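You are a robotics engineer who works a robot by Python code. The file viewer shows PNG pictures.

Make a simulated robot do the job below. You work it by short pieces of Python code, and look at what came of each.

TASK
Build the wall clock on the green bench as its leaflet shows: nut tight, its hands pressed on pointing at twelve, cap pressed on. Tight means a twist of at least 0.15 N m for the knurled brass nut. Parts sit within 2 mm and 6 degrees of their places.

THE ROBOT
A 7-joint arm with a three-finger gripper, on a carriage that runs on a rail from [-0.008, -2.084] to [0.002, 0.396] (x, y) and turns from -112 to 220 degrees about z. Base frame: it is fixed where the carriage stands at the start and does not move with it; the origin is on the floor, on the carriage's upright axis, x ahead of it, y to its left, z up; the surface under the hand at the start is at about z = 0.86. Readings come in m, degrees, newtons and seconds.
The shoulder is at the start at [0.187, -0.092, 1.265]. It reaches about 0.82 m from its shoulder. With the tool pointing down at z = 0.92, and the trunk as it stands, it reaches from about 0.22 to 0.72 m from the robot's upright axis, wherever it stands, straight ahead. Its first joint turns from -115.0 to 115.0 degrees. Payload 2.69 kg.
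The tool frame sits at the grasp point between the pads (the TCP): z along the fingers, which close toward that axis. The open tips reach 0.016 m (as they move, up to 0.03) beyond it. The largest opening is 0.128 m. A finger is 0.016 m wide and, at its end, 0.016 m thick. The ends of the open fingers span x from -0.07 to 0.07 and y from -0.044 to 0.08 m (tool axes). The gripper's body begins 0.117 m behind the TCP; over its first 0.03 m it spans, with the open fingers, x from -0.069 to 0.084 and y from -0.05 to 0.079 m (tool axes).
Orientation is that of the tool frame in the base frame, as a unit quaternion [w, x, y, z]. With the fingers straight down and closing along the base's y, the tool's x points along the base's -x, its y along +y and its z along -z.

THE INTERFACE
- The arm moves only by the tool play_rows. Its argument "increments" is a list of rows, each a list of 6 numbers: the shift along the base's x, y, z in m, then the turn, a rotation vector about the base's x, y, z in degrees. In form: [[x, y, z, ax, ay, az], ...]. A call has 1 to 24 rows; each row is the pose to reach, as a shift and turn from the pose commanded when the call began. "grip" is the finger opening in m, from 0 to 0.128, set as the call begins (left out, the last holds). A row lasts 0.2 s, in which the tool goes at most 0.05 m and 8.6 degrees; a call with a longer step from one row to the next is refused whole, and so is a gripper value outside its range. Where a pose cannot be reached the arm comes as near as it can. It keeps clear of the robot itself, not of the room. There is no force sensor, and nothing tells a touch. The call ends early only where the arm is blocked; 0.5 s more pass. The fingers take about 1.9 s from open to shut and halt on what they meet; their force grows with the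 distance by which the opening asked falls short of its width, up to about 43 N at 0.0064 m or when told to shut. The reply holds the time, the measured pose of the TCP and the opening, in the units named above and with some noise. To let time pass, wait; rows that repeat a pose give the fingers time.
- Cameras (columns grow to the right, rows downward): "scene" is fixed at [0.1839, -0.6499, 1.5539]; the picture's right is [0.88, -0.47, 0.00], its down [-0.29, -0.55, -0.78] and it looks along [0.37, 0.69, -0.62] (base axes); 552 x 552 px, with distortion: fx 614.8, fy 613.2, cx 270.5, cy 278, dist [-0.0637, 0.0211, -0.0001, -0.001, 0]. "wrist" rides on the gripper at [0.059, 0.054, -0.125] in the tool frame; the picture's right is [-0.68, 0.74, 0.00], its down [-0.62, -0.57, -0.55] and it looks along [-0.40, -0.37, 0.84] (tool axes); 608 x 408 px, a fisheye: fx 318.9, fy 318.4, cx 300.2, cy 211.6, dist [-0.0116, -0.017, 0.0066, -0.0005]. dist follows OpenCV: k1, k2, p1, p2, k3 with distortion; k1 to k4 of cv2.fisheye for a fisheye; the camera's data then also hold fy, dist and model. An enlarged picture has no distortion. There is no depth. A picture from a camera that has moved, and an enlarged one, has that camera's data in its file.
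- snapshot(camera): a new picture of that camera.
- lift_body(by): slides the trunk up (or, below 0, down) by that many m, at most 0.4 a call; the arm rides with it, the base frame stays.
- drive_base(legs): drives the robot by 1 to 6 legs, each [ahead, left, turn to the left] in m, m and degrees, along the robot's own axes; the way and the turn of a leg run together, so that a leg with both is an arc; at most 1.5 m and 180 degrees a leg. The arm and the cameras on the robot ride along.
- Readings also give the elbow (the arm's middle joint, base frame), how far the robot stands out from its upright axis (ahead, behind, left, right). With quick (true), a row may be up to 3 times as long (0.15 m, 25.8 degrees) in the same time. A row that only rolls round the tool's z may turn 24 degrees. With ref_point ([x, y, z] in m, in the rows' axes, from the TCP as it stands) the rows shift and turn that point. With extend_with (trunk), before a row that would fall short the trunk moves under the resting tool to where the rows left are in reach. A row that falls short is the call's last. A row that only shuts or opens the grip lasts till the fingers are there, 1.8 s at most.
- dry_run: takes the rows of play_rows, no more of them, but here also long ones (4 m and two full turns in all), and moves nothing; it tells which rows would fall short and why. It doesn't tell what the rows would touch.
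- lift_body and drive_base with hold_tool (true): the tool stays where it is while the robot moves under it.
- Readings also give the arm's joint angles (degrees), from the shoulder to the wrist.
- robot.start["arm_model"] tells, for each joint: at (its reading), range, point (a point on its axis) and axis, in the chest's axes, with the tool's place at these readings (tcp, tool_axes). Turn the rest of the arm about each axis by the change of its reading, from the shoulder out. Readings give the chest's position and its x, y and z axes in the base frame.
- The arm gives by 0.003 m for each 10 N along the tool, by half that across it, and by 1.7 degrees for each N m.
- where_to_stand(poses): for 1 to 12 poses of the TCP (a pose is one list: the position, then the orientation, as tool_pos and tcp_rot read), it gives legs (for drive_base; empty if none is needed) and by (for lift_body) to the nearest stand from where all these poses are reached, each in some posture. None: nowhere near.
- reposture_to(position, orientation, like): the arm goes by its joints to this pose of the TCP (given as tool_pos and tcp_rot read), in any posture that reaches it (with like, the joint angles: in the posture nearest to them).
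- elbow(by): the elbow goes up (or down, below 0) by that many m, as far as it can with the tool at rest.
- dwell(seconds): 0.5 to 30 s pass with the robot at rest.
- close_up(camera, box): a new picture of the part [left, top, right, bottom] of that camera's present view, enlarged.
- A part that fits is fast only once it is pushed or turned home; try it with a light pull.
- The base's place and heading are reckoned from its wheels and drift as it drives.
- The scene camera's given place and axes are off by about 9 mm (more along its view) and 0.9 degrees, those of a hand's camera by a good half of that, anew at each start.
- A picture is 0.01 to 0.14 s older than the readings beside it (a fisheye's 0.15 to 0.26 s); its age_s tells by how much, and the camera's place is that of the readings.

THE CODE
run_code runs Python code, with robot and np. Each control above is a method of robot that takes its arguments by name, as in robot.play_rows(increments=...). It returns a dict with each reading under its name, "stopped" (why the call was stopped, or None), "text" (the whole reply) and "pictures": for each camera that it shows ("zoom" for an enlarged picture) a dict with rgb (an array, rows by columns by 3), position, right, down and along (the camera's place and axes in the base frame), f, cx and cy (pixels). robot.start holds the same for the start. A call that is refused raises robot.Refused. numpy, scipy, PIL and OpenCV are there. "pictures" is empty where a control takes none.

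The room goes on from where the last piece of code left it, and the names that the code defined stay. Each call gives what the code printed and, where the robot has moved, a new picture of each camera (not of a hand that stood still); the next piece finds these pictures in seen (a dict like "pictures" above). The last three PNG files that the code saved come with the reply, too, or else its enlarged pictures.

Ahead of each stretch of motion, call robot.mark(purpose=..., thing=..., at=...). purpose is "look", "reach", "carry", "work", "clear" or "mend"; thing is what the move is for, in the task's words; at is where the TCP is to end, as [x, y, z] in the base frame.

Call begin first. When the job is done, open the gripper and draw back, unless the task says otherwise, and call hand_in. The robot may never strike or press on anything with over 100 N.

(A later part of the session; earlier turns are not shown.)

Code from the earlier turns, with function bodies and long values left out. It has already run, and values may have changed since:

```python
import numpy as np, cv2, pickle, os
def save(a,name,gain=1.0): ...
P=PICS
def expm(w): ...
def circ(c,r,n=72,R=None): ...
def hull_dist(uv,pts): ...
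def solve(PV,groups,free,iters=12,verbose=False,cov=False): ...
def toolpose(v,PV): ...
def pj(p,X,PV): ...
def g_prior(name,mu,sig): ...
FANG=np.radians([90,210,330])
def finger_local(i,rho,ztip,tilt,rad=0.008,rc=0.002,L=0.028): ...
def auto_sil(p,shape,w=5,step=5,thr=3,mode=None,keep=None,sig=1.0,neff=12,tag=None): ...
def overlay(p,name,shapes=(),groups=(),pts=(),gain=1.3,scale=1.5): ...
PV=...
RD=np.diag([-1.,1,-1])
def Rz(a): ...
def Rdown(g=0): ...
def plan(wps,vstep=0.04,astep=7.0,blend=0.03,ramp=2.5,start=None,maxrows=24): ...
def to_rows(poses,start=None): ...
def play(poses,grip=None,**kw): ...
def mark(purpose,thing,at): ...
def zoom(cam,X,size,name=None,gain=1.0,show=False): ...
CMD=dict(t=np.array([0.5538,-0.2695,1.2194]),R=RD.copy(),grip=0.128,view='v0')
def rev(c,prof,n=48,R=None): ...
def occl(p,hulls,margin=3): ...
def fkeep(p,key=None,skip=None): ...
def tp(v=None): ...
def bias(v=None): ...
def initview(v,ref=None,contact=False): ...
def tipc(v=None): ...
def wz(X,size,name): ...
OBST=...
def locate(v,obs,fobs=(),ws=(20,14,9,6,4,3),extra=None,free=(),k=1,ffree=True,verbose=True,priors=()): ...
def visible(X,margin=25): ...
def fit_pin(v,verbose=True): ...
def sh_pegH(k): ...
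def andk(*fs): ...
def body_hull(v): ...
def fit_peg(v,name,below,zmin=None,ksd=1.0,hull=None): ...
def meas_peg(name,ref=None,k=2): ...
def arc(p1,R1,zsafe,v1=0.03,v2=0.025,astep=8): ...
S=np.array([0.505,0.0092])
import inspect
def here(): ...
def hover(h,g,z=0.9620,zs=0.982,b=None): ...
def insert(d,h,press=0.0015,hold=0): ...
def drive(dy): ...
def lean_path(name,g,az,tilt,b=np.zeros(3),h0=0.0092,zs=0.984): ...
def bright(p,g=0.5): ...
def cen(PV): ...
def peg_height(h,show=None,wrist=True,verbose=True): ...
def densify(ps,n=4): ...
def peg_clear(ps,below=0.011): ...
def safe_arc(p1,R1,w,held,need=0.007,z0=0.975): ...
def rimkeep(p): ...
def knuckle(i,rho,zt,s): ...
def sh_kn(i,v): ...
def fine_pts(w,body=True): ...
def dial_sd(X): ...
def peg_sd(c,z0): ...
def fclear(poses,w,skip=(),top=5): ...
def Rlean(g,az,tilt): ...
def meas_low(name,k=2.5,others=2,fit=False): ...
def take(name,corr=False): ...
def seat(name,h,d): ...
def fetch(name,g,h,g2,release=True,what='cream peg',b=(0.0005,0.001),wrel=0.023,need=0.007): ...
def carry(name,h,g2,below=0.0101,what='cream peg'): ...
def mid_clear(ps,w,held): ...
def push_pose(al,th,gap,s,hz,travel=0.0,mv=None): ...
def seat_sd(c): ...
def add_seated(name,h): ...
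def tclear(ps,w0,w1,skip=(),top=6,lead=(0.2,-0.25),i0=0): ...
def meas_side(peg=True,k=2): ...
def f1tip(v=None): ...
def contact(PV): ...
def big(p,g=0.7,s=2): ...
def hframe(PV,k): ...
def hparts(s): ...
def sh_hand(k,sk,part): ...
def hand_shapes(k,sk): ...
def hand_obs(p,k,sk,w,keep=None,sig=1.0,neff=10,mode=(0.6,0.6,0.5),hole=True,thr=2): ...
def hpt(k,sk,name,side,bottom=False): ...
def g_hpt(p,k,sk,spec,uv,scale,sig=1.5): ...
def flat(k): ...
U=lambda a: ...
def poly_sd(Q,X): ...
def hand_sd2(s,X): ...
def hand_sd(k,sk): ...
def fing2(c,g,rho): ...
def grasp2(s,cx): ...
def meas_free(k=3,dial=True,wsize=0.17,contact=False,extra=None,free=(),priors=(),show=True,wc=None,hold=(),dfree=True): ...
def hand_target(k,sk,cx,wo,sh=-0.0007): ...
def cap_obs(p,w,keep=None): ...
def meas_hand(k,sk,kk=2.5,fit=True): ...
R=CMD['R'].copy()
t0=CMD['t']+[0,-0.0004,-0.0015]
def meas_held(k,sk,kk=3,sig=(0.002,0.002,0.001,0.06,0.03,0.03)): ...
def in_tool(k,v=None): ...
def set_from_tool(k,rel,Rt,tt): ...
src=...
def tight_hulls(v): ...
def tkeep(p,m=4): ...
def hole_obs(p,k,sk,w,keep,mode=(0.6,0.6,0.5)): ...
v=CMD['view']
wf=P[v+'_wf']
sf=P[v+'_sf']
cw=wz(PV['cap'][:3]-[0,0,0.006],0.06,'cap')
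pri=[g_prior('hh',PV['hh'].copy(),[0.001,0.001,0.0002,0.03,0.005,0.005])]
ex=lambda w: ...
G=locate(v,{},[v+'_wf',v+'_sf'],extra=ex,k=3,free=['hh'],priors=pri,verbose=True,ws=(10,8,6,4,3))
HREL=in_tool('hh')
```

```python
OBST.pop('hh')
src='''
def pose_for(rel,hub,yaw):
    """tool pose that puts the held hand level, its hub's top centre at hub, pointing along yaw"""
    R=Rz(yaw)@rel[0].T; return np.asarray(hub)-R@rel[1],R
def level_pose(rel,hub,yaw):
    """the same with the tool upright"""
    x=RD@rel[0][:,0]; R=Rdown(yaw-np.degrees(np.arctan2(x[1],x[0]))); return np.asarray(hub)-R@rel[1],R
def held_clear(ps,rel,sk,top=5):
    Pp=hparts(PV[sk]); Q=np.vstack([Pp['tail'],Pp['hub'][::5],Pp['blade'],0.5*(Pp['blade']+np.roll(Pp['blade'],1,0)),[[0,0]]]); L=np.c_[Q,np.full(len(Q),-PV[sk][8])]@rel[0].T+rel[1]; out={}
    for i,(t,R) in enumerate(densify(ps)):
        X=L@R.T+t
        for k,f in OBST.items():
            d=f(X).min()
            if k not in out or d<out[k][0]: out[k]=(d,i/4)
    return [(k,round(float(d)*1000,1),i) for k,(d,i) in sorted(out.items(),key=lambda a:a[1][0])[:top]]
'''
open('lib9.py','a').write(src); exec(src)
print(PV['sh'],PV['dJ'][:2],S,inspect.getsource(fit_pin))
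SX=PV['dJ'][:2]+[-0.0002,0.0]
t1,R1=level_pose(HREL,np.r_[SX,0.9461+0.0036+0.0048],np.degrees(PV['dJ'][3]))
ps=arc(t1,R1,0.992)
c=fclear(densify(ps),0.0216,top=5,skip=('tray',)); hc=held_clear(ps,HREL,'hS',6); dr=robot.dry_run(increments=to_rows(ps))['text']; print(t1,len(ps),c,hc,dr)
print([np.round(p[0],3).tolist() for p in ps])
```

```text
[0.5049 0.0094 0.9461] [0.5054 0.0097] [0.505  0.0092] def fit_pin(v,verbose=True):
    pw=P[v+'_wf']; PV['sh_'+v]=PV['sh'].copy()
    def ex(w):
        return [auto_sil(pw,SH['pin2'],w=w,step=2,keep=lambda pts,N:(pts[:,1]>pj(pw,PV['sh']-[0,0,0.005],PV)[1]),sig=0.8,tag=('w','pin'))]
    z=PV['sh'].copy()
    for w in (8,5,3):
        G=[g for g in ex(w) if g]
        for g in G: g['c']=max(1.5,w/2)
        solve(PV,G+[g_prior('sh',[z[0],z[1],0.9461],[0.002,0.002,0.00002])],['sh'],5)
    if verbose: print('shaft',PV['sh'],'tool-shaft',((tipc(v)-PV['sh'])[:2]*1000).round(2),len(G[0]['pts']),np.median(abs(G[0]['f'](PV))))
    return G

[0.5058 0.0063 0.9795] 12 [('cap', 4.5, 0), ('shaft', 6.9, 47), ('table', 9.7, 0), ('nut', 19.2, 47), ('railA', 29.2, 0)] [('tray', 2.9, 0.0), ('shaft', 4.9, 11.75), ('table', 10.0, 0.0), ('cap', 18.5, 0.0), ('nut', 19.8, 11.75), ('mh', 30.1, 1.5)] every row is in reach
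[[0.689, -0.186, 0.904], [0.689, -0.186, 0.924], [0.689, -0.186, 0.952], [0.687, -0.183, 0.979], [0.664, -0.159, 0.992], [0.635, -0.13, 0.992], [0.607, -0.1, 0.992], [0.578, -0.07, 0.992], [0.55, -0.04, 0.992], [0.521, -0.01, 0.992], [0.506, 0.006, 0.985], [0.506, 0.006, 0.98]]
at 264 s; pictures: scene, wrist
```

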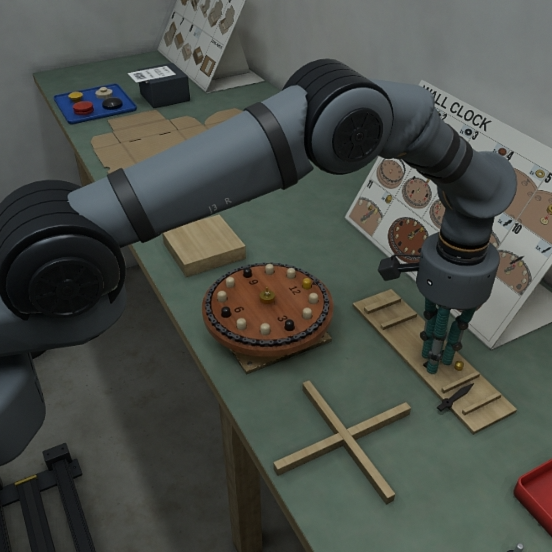

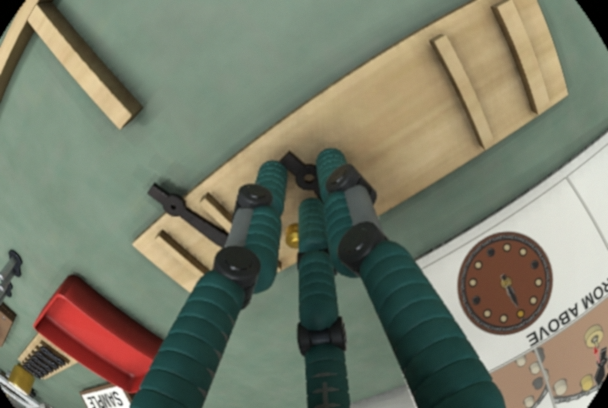

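```python
p0=CMD['t'].copy()
ps=plan([(np.r_[p0[:2],0.985],None,0.03),(np.r_[t1[:2],0.991],R1,0.042),(t1,R1,0.008)],blend=[0.04,0.008],astep=8,ramp=2)
hc=held_clear(ps,HREL,'hS',6); print(len(ps),hc,fclear(densify(ps),0.0216,top=4,skip=('tray',)))
mark('carry','hour hand to the shaft',np.r_[t1[:2],0.960])
r=play(ps+[ps[-1]]*2); assert r['width']>0.0205
src='''
def meas_hold(k,sk,rel,kk=3,contact=False,sig=(0.0003,0.0003,0.0005,0.01,0.02,0.02),others=(),dfree=True):
    v=CMD['view']; initview(v,None,contact); set_from_tool(k,rel,*tp(v))
    def hull():
        Rt,tt=tp(v); set_from_tool(k,rel,Rt,tt); return np.vstack([s[0](PV) for s in hand_shapes(k,sk)[:3]])
    meas_free(k=kk,contact=contact,hold=[hull]+[(lambda a=a:np.vstack([s[0](PV) for s in hand_shapes(*a)[:3]])) for a in others],show=False,wc=np.r_[S+[-0.015,0.015],0.92],wsize=0.19,dfree=dfree)
    set_from_tool(k,rel,*tp(v)); R,t=hframe(PV,k)
    wh=wz(t,0.045,'wh'); sh=zoom('scene',t+R@[0.008,0,-0.004],0.075,v+'_shh')
    pri=g_prior(k,PV[k].copy(),sig)
    for w in (8,6,4,3):
        G=hand_obs(wh,k,sk,w,keep=tkeep(wh,6))+hand_obs(sh,k,sk,w,keep=tkeep(sh))+hole_obs(wh,k,sk,w,tkeep(wh))
        c,sd=solve(PV,G+[pri],[k],5,cov=True)
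    r2=in_tool(k); print('  ',k,PV[k][:3],np.degrees(PV[k][3:]).round(2),'sd',(sd[k][:3]*1000).round(2),np.degrees(sd[k][3:]).round(2),'in tool',(r2[1]*1000).round(2),'|',' '.join('%s:%d/%.1f'%(g['tag'][-1],len(g['pts']),np.median(abs(g['f'](PV)))) for g in G))
    save(np.hstack([overlay(bright(wh,0.7),None,hand_shapes(k,sk),G,gain=1.0,scale=1.25),overlay(bright(sh,0.7),None,hand_shapes(k,sk),G,gain=1.1,scale=760/552)[:760,:760]]),'o1')
    return v
'''
open('lib9.py','a').write(src); exec(src)
v=meas_hold('hh','hS',HREL)
pz=zoom('scene',np.r_[S,0.942],0.045,v+'_pin'); save(np.hstack([big(P[v+'_wh'],0.7,1.25),big(pz,0.7,760/552)[:760,:760]]),'a')
```

```text
13 [('tray', 2.9, 0.0), ('shaft', 4.9, 12.75), ('table', 10.0, 0.0), ('cap', 18.5, 0.0), ('nut', 19.8, 12.75), ('p2', 28.2, 8.25)] [('cap', 4.5, 0), ('shaft', 6.9, 51), ('table', 9.7, 0), ('nut', 19.2, 51)]
v148 t=267.3 stop: None cmd [0.5058 0.0063 0.9795] read-cmd [-0.7 -0.9 -1.4] cam-cmd [-1.4 -2.1  0.5] rot [ 0.18 -0.25  0.4 ] w 0.0216 q [5.2, -29.5, 31.5, 121.4, -7.8, 31.2, 19.2] chest [-0.0001, -0.1125, 1.2231]
v148 tip [0.5053 0.0053 0.9495] bias [-0.6  -1.09 -1.08] [ 0.1  -0.08  0.5 ] dial [0.5054 0.0097 0.919 ] [0.09 0.   0.02] | 0:33/0.3 1:31/0.1 2:37/0.4 1:53/0.2 2:47/0.2 scene:78/0.1 wrist:66/0.1 out:86/0.1 all:150/0.1
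   hh [0.5046 0.0087 0.9535] [ 0.72 -1.46 -0.01] sd [0.03 0.02 0.05] [0.09 0.5  0.2 ] in tool [ 0.86  3.43 24.96] | wtail:75/0.4 whub:61/0.7 wblade:12/0.2 stail:6/0.5 shub:19/0.3 sblade:44/0.3 whole0:25/0.4 whole1:4/2.2
at 267 s; pictures: scene, wrist, o1.png, a.png
```

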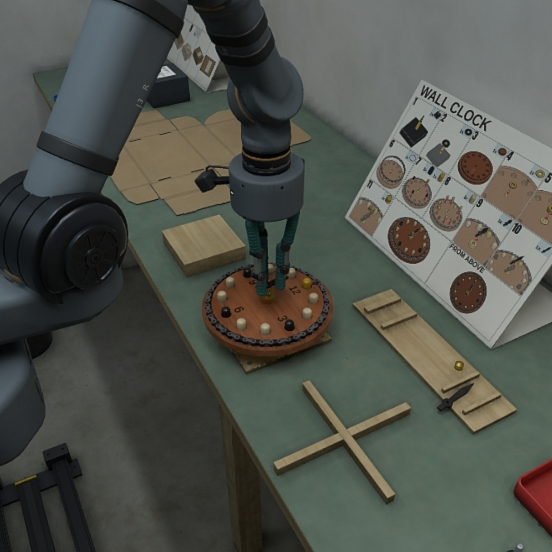

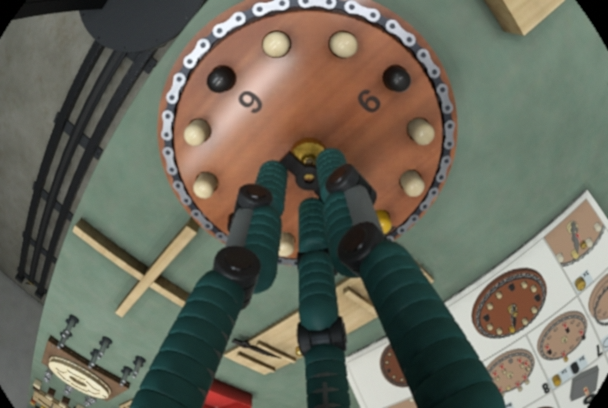

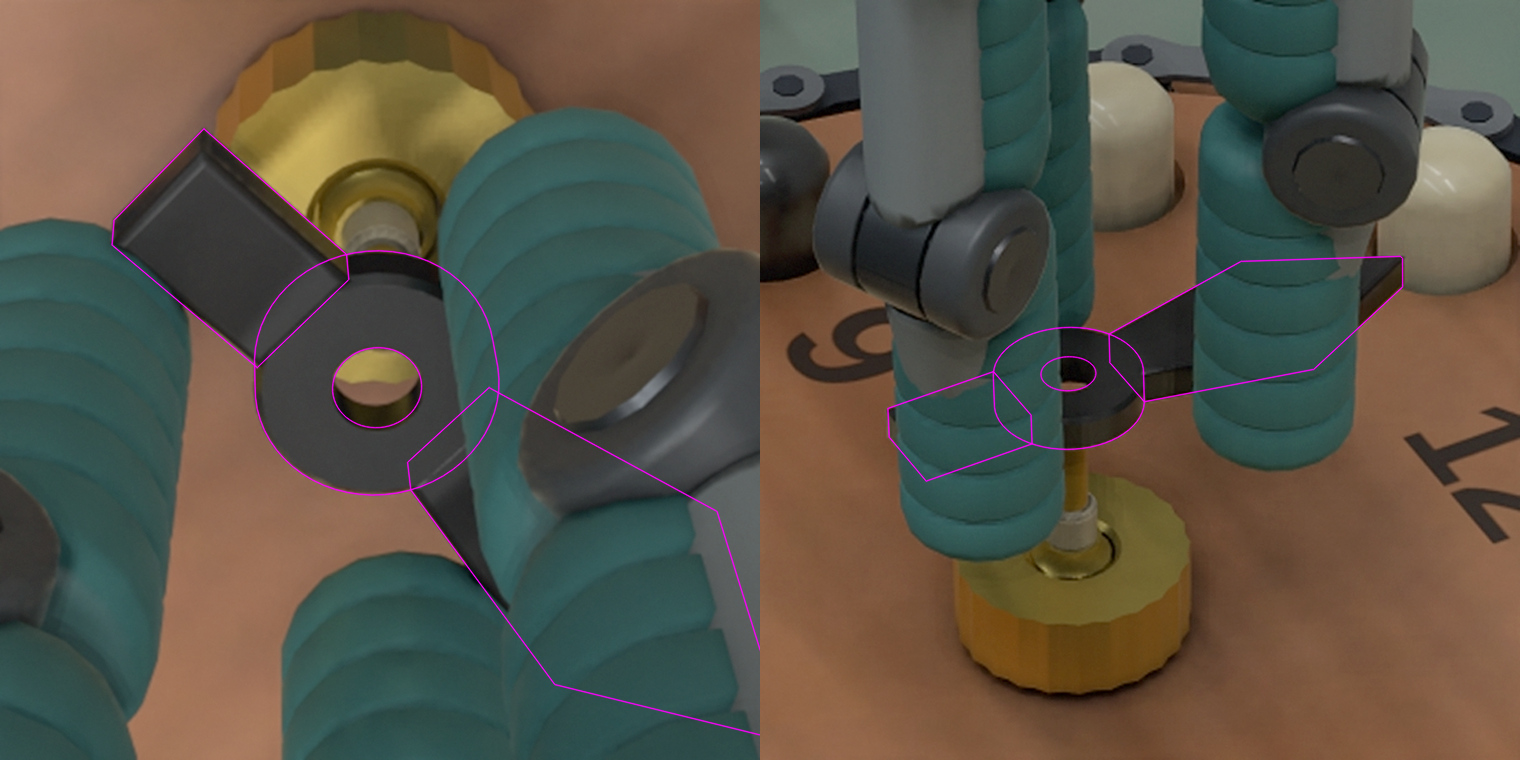

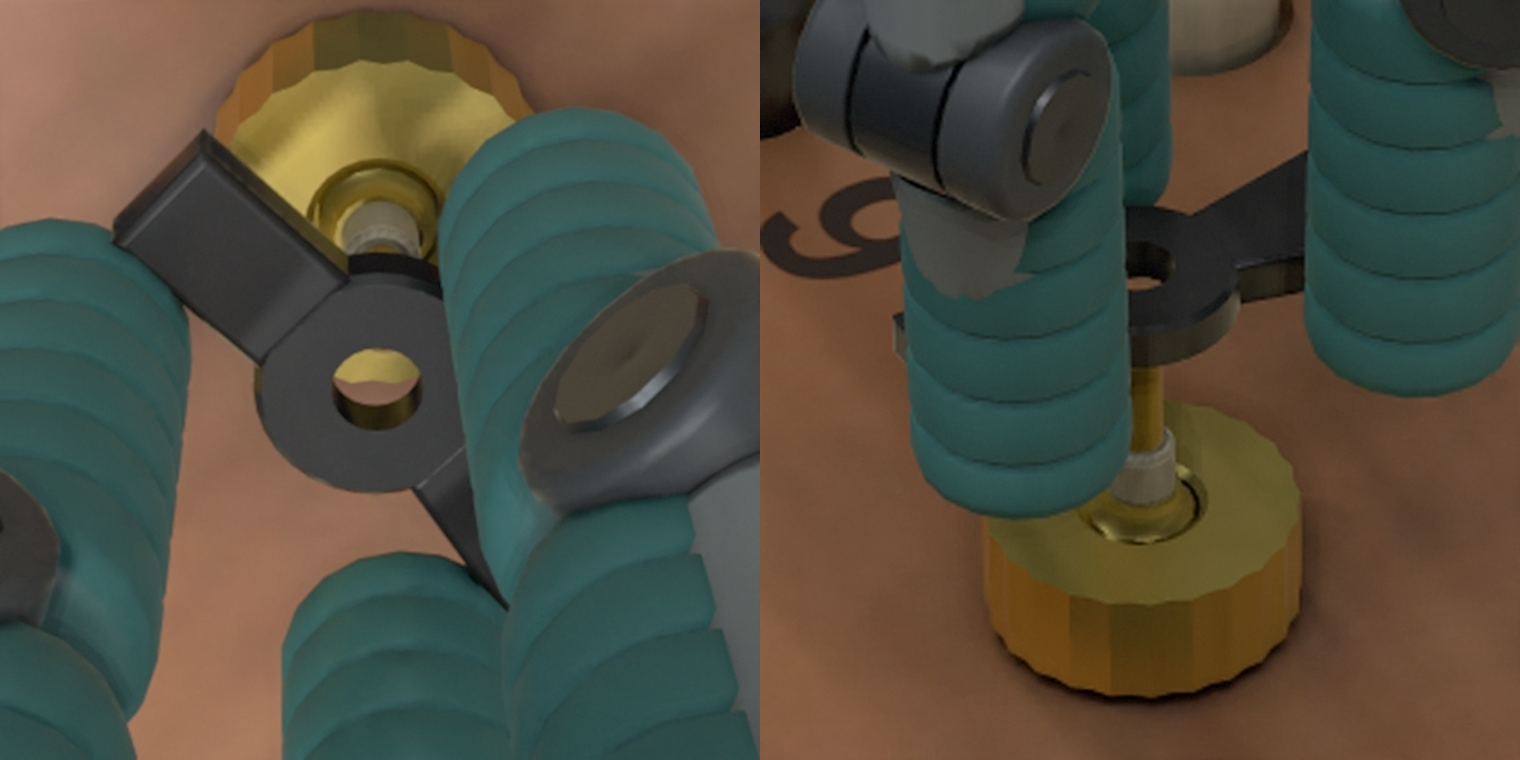

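```python
src='''
def sh_rod(r,z0,z1,ch=0.0):
    return (lambda PV:rev([PV['ax'][0],PV['ax'][1],0],[(r,z0),(r,z1-ch),(r-ch,z1)],48)),['ax']
SLV=sh_rod(0.00255,0.9315,0.9355,0.0004); PIN=sh_rod(0.0017,0.9355,0.9461,0.0006); NUT=sh_rod(0.0117,0.9205,0.930)
def fit_axis(pics,hides,nut=True,pin=True,slv=True):
    a0=PV['ax'].copy()
    for w in (8,5,3):
        G=[]
        for p in pics:
            kp=andk(tkeep(p,4),occl(p,hides,5)); c0=pj(p,np.r_[PV['ax'],0.930],PV); c1=pj(p,np.r_[PV['ax'],0.945],PV); d=(c1-c0)/np.linalg.norm(c1-c0)
            side=lambda pts,N,d=d:abs(N@d)<0.35
            if slv: G.append(auto_sil(p,SLV,w=w,step=2,thr=1.5,keep=andk(kp,side),sig=1.0,neff=6,tag=(p['cam'],p['cam'][0]+'slv')))
            if pin: G.append(auto_sil(p,PIN,w=w,step=2,thr=1.5,keep=andk(kp,side),sig=1.0,neff=6,tag=(p['cam'],p['cam'][0]+'pin')))
            if nut: G.append(auto_sil(p,NUT,w=w,step=4,thr=2,mode=(0.0,0.0,1.0),keep=kp,sig=3.0,neff=8,tag=(p['cam'],p['cam'][0]+'nut')))
        G=[g for g in G if g]
        for g in G: g['c']=max(1.5,w/3)
        c,sd=solve(PV,G+[g_prior('ax',a0,[0.001,0.001])],['ax'],5,cov=True)
    print('  axis',PV['ax'].round(5),(sd['ax']*1000).round(2),' '.join('%s:%d/%.1f'%(g['tag'][-1],len(g['pts']),np.median(abs(g['f'](PV)))) for g in G))
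    return G
'''
open('lib9.py','a').write(src); exec(src)
PV['ax']=PV['dJ'][:2].copy(); wh=P[v+'_wh']; pz=P[v+'_pin']
hides=[s[0](PV) for s in hand_shapes('hh','hS')[:3]]
G=fit_axis([wh,pz],hides,nut=False); a1=PV['ax'].copy()
G2=fit_axis([wh,pz],hides,slv=False,pin=False); PV['ax']=a1
print('hub-axis',((PV['hh'][:2]-PV['ax'])*1000).round(2),'axis-dial',((PV['ax']-PV['dJ'][:2])*1000).round(2))
save(np.hstack([overlay(bright(wh,0.7),None,[SLV,PIN,NUT],G,gain=1.0,scale=1.25),overlay(bright(pz,0.7),None,[SLV,PIN,NUT],G,gain=1.1,scale=760/552)[:760,:760]]),'a')
```

```text
axis [0.505  0.0094] [0.03 0.04] wslv:21/0.4 sslv:18/0.5 spin:25/0.2
  axis [0.505  0.0091] [0.11 0.13] wnut:65/0.3 snut:70/0.3
hub-axis [-0.48 -0.65] axis-dial [-0.37 -0.37]
at 267 s; pictures: a.png
```

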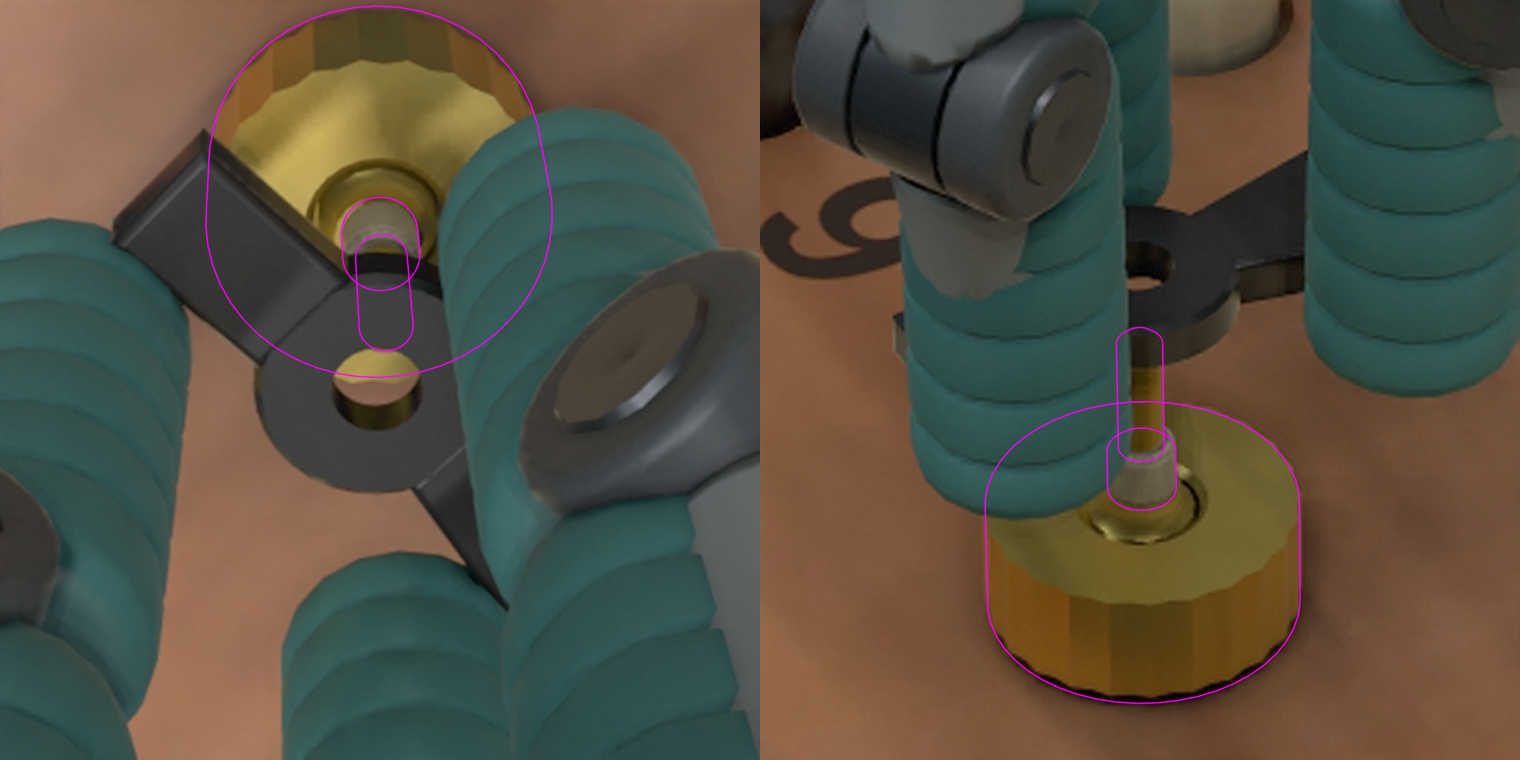

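```python
HREL=in_tool('hh')
src='''
def move_held(k,dxy,dzs,dyaw=0.0,hold=2,grip=None):
    """shift the held hand by dxy, turn it about its hub by dyaw and lower it through the listed steps"""
    Rt,tt=tp(CMD['view']); hub=PV[k][:3]; D=Rz(dyaw); d=np.r_[dxy,0]+(D-np.eye(3))@(tt-hub)
    ps=[(CMD['t']+d+[0,0,dz],D@CMD['R']) for dz in dzs]
    return play(ps+[ps[-1]]*hold,grip)
def look_axis(k,sk,others=(),slv=True,pin=True,name='a',nut=False):
    v=CMD['view']; wh=P[v+'_wh']; pz=zoom('scene',np.r_[PV['ax'],0.938],0.045,v+'_pin')
    hides=[s[0](PV) for a in ((k,sk),)+tuple(others) for s in hand_shapes(*a)[:3]]
    G=fit_axis([wh,pz],hides,nut=nut,slv=slv,pin=pin)
    print('  hub-axis',((PV[k][:2]-PV['ax'])*1000).round(2),'axis-dial',((PV['ax']-PV['dJ'][:2])*1000).round(2),'yaw-dial',np.degrees(PV[k][3]-PV['dJ'][3]).round(2))
    a=np.hstack([overlay(bright(wh,0.7),None,[SLV,PIN],G,gain=1.0,scale=1.25),overlay(bright(pz,0.7),None,[SLV,PIN],G,gain=1.1,scale=760/552)[:760,:760]])
    save(a,name); save(np.hstack([big(wh,0.7,1.25),big(pz,0.7,760/552)[:760,:760]]),'b')
def big(p,g=0.7,s=2): return cv2.resize(bright(p,g)['rgb'],None,fx=s,fy=s,interpolation=cv2.INTER_CUBIC)
def bright(p,g=0.5): return dict(p,rgb=(255*(p['rgb']/255.)**g).astype(np.uint8))
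'''
open('lib9.py','a').write(src); exec(src)
mark('work','press hour hand on',np.r_[CMD['t'][:2],0.960])
move_held('hh',PV['ax']-PV['hh'][:2],[-0.0015,-0.005,-0.0095,-0.0128],-0.6)
v=meas_hold('hh','hS',HREL); look_axis('hh','hS',nut=True)
```

```text
v149 t=268.6 stop: None cmd [0.5062 0.0069 0.9667] read-cmd [-0.5 -1.  -1.5] cam-cmd [-1.6 -1.  -0.4] rot [ 0.25 -0.35  0.43] w 0.0216 q [5.0, -29.5, 33.7, 121.6, -7.0, 28.3, 20.6] chest [-0.0002, -0.1125, 1.2231]
v149 tip [0.5056 0.0069 0.9364] bias [-0.81 -0.01 -1.36] [ 0.02 -0.25  0.66] dial [0.5054 0.0097 0.919 ] [ 0.08 -0.    0.01] | 0:33/0.3 1:31/0.2 2:37/0.4 1:51/0.4 2:47/0.3 scene:78/0.1 wrist:66/0.1 out:86/0.1 all:142/0.1
   hh [0.505  0.0103 0.9402] [ 0.31 -1.56  0.05] sd [0.03 0.02 0.05] [0.09 0.51 0.2 ] in tool [ 0.77  3.35 25.16] | wtail:75/0.5 whub:47/0.8 wblade:13/0.1 shub:16/0.3 sblade:45/0.3 whole0:14/0.4 whole1:3/0.8
  axis [0.5049 0.0092] [0.14 0.12] wnut:52/0.3 snut:35/0.4
  hub-axis [0.04 1.17] axis-dial [-0.46 -0.58] yaw-dial 0.23
at 269 s; pictures: scene, wrist, o1.png, a.png, b.png
```

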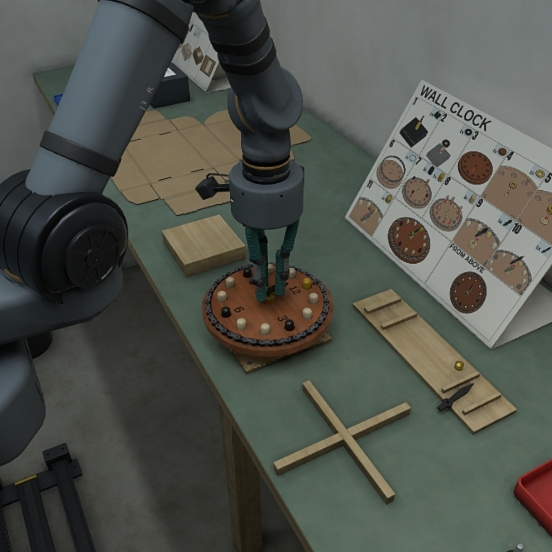

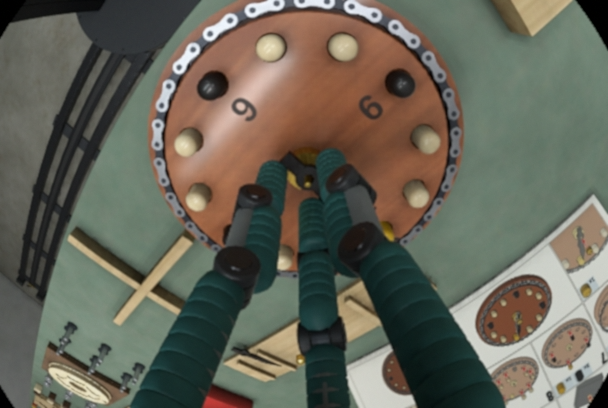

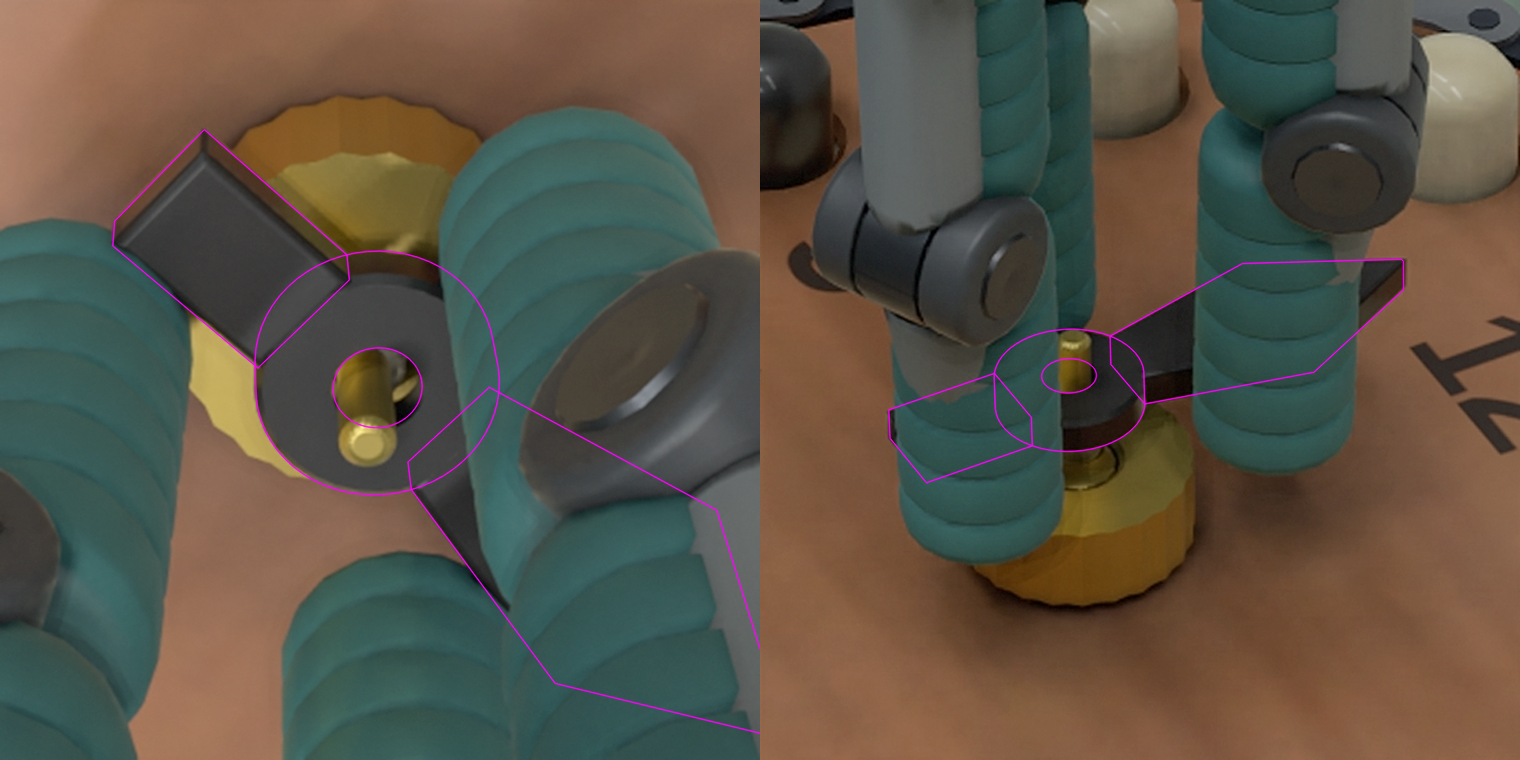

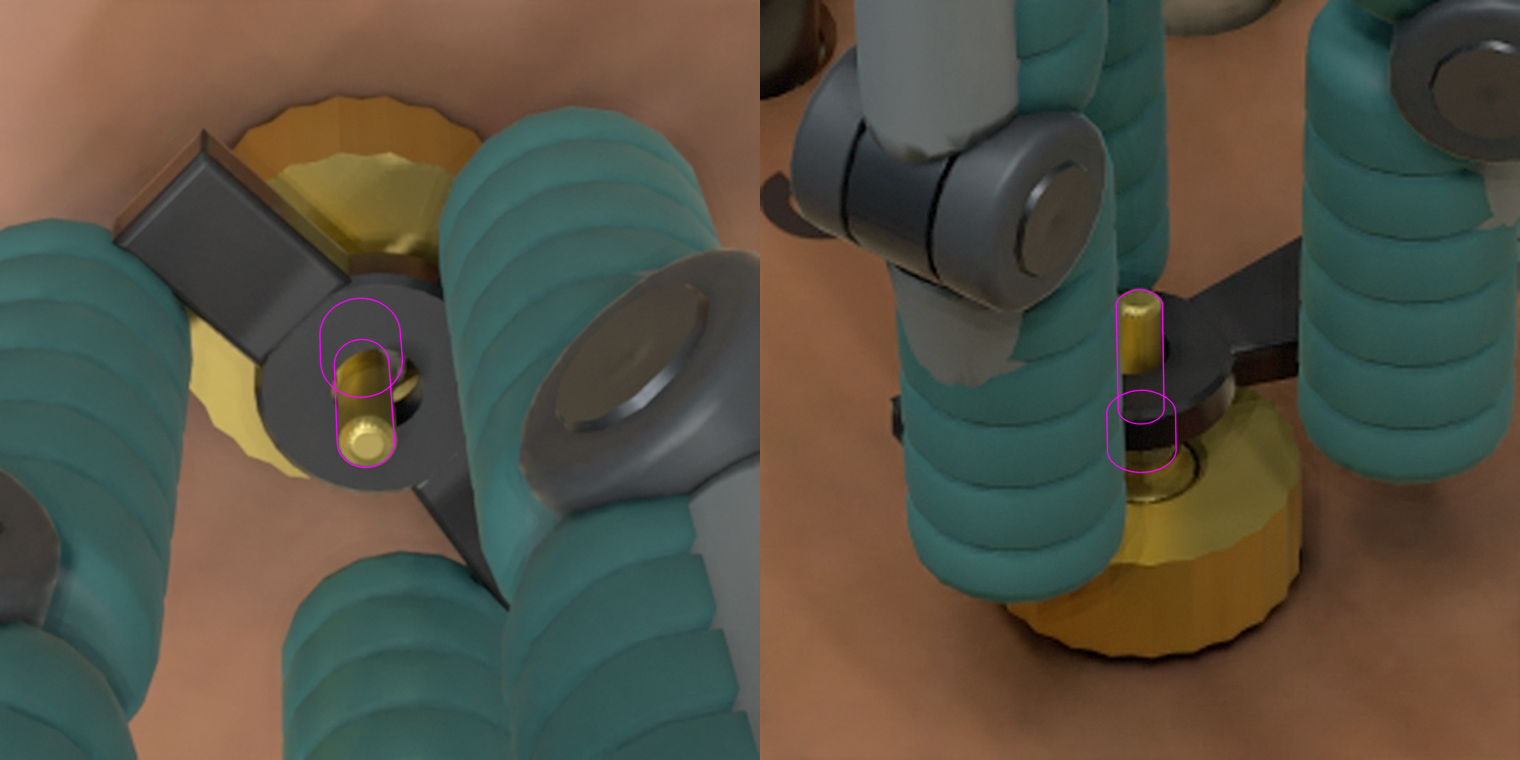

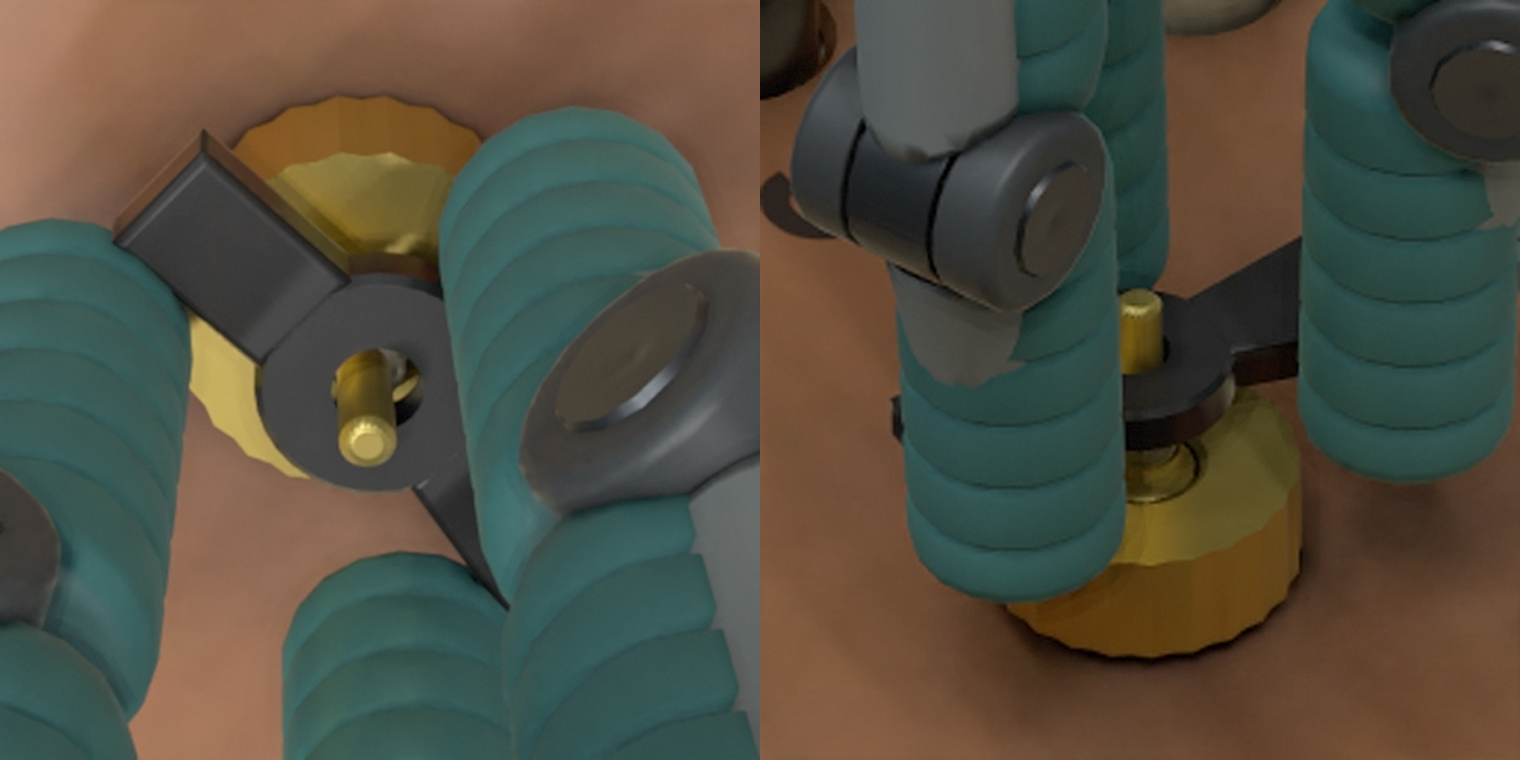

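```python
PV['ax']=np.array([0.5050,0.0093])
move_held('hh',[0.0,-0.0010],[-0.0002,-0.0011,-0.0023],-0.2,hold=2)
v=meas_hold('hh','hS',HREL,contact=True)
src='''
def fit_pintop(zlo,name='a',k=None):
    """the pin's top, seen above the hub by both cameras"""
    v=CMD['view']; wh=wz(np.r_[PV['ax'],0.943],0.03,'pt'); pz=zoom('scene',np.r_[PV['ax'],0.940],0.04,v+'_pts')
    top=(lambda PV:rev([PV['pt'][0],PV['pt'][1],0],[(0.0017,zlo),(0.0017,PV['pt'][2]-0.0005),(0.0012,PV['pt'][2])],48)),['pt']
    PV['pt']=np.r_[PV['ax'],0.9461]; p0=PV['pt'].copy()
    for w in (12,8,5,3):
        G=[]
        for p in (wh,pz):
            c0=pj(p,np.r_[PV['pt'][:2],zlo],PV); c1=pj(p,PV['pt'],PV); d=(c1-c0)/np.linalg.norm(c1-c0)
            G.append(auto_sil(p,top,w=w,step=2,thr=2,mode=(-0.7,-0.7,0),keep=andk(tkeep(p,3),lambda pts,N,d=d,c0=c0:(N@d>-0.2)&((pts-c0)@d>6)),sig=1.0,neff=10,tag=(p['cam'],p['cam'][0]+'pin')))
        G=[g for g in G if g]
        for g in G: g['c']=max(1.5,w/3)
        c,sd=solve(PV,G+[g_prior('pt',p0,[0.001,0.001,0.001])],['pt'],5,cov=True)
    print('  pin top',PV['pt'].round(5),(sd['pt']*1000).round(2),' '.join('%s:%d/%.1f'%(g['tag'][-1],len(g['pts']),np.median(abs(g['f'](PV)))) for g in G))
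    if k: print('  hub-pin',((PV[k][:3]-PV['pt'])*1000).round(2),'yaw-dial',np.degrees(PV[k][3]-PV['dJ'][3]).round(2))
    save(np.hstack([overlay(bright(wh,0.7),None,[top],[],gain=1.0,scale=1.25),overlay(bright(pz,0.7),None,[top],[],gain=1.1,scale=760/552)[:760,:760]]),name)
'''
open('lib9.py','a').write(src); exec(src)
fit_pintop(PV['hh'][2]+0.001,k='hh')
```

```text
v150 t=269.7 stop: None cmd [0.5062 0.0059 0.9644] read-cmd [-0.  -0.4 -0.7] cam-cmd [-0.9 -0.5  0.5] rot [ 0.16 -0.33  0.24] w 0.0216 q [5.1, -29.4, 34.0, 121.7, -6.9, 28.0, 20.9] chest [-0.0012, -0.1126, 1.2235]
v150 tip [0.5056 0.0055 0.9352] bias [-0.81 -0.55 -0.23] [ 0.21 -0.32  0.31] dial [0.5054 0.0097 0.919 ] [0.09 0.   0.01] | 0:33/0.3 1:31/0.2 2:36/0.4 1:52/0.4 2:47/0.2 scene:78/0.1 wrist:68/0.1 out:86/0.1 all:143/0.1
   hh [0.505  0.0089 0.939 ] [-0.25 -2.53 -0.07] sd [0.03 0.02 0.05] [0.09 0.52 0.2 ] in tool [ 0.75  3.36 25.21] | wtail:75/0.4 whub:40/0.5 wblade:13/0.1 shub:15/0.3 sblade:44/0.5 whole0:13/0.4 whole1:11/1.0
  pin top [0.5049 0.0091 0.9458] [0.03 0.03 0.1 ] wpin:64/0.1 spin:10/0.3
  hub-pin [ 0.16 -0.24 -6.84] yaw-dial -0.34
at 270 s; pictures: scene, wrist, o1.png, a.png
```

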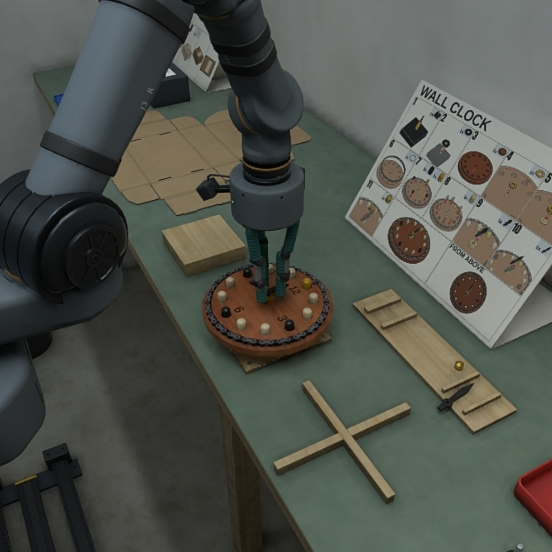

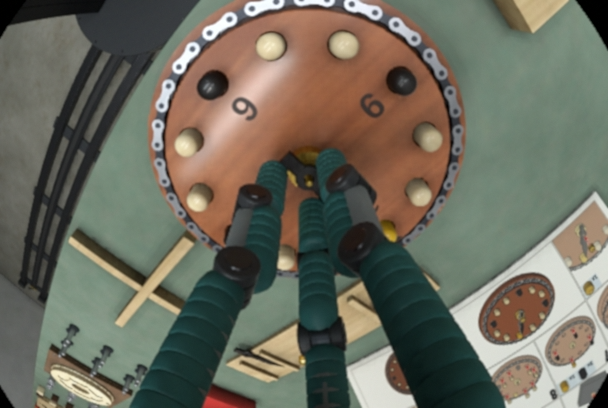

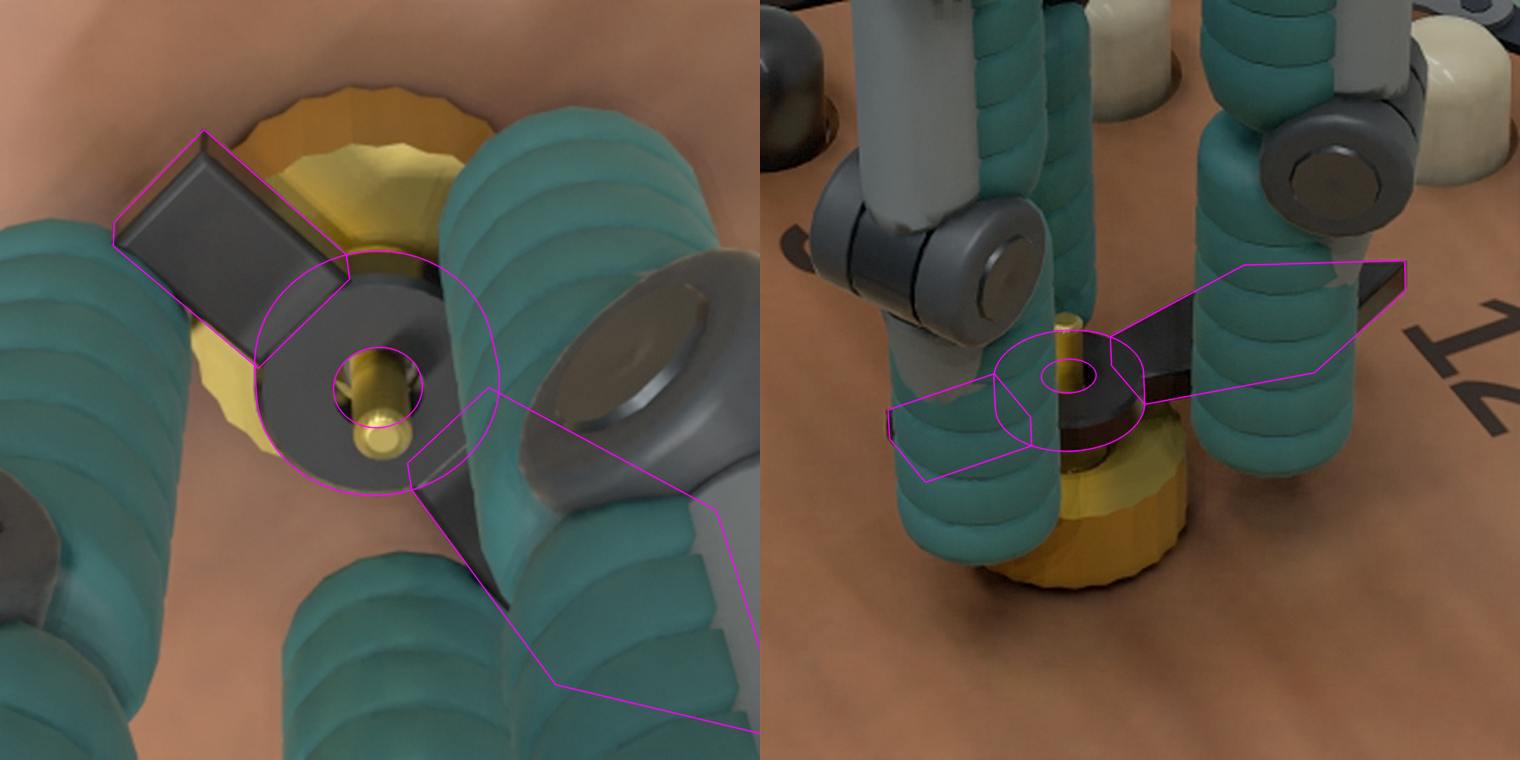

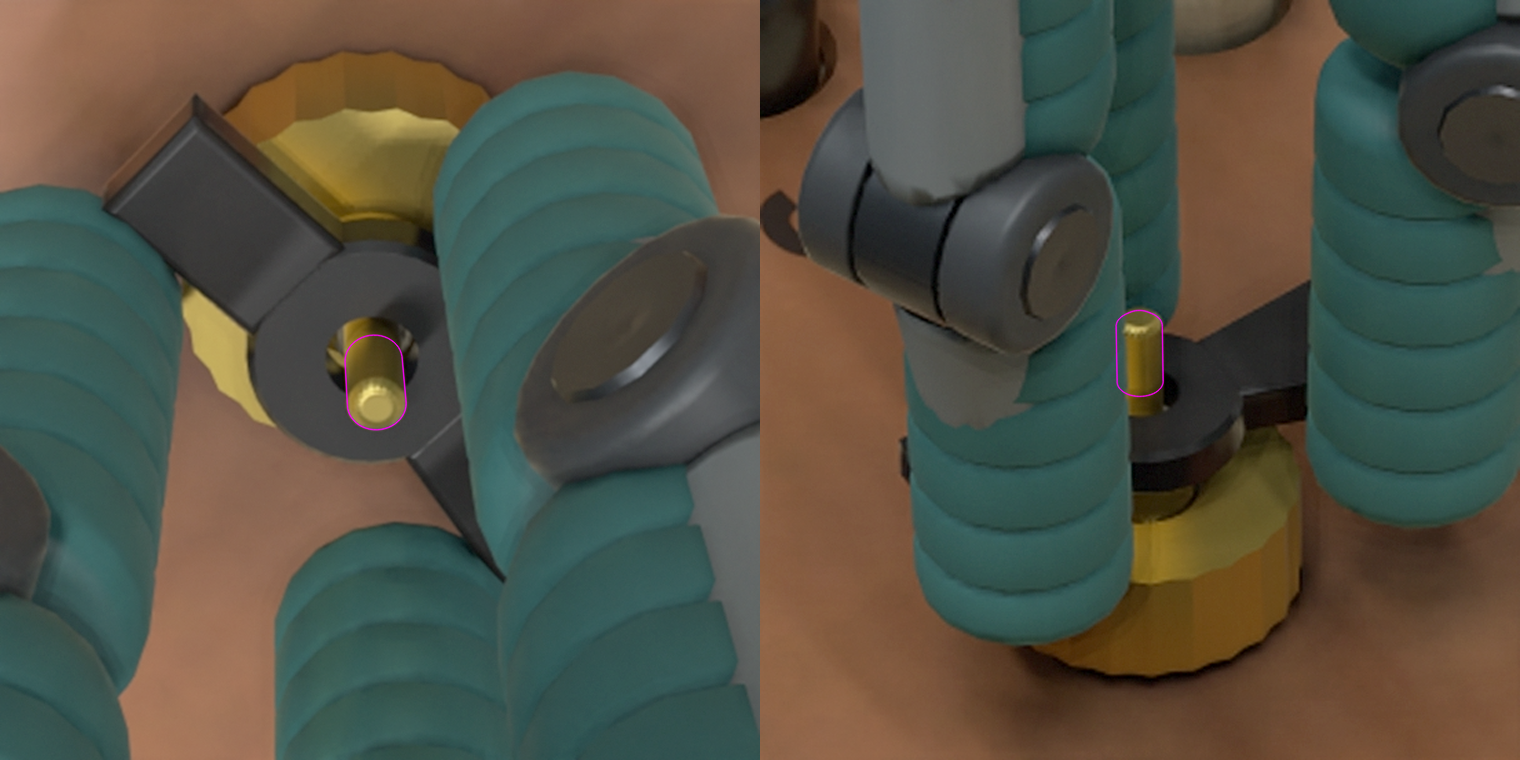

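```python
move_held('hh',[-0.0001,0.0002],[-0.001,-0.003,-0.005,-0.0065],0.2,hold=2,grip=0.0135)
v=meas_hold('hh','hS',HREL,contact=True,sig=(0.0005,0.0005,0.001,0.02,0.03,0.03))
fit_pintop(PV['hh'][2]+0.002,k='hh')
```

```text
v151 t=271.0 stop: None cmd [0.5061 0.0061 0.9579] read-cmd [-0.3  0.3  3.9] cam-cmd [-0.9 -0.7  3.9] rot [ 0.28 -0.53 -0.07] w 0.0212 q [5.1, -29.4, 34.6, 121.7, -6.4, 27.2, 20.9] chest [-0.0021, -0.1127, 1.2248]
v151 tip [0.5056 0.006  0.932 ] bias [-0.7  -0.32  3.01] [ 0.28 -0.28  0.13] dial [0.5055 0.0098 0.919 ] [ 0.1  -0.01  0.02] | 0:33/0.4 1:31/0.3 2:34/0.5 1:51/0.2 2:46/0.2 scene:78/0.1 wrist:68/0.0 out:86/0.1 all:140/0.1
   hh [0.5051 0.0093 0.9359] [0.08 0.55 0.07] sd [0.03 0.03 0.06] [0.1  0.59 0.2 ] in tool [ 0.73  3.3  25.04] | wtail:73/0.4 whub:42/0.4 wblade:11/0.3 shub:16/1.6 sblade:39/0.4 whole0:23/1.9 whole1:5/1.4
  pin top [0.505  0.0093 0.9461] [0.03 0.04 0.11] wpin:77/0.3 spin:7/0.1
  hub-pin [  0.07  -0.05 -10.18] yaw-dial -0.02
at 271 s; pictures: scene, wrist, o1.png, a.png
```

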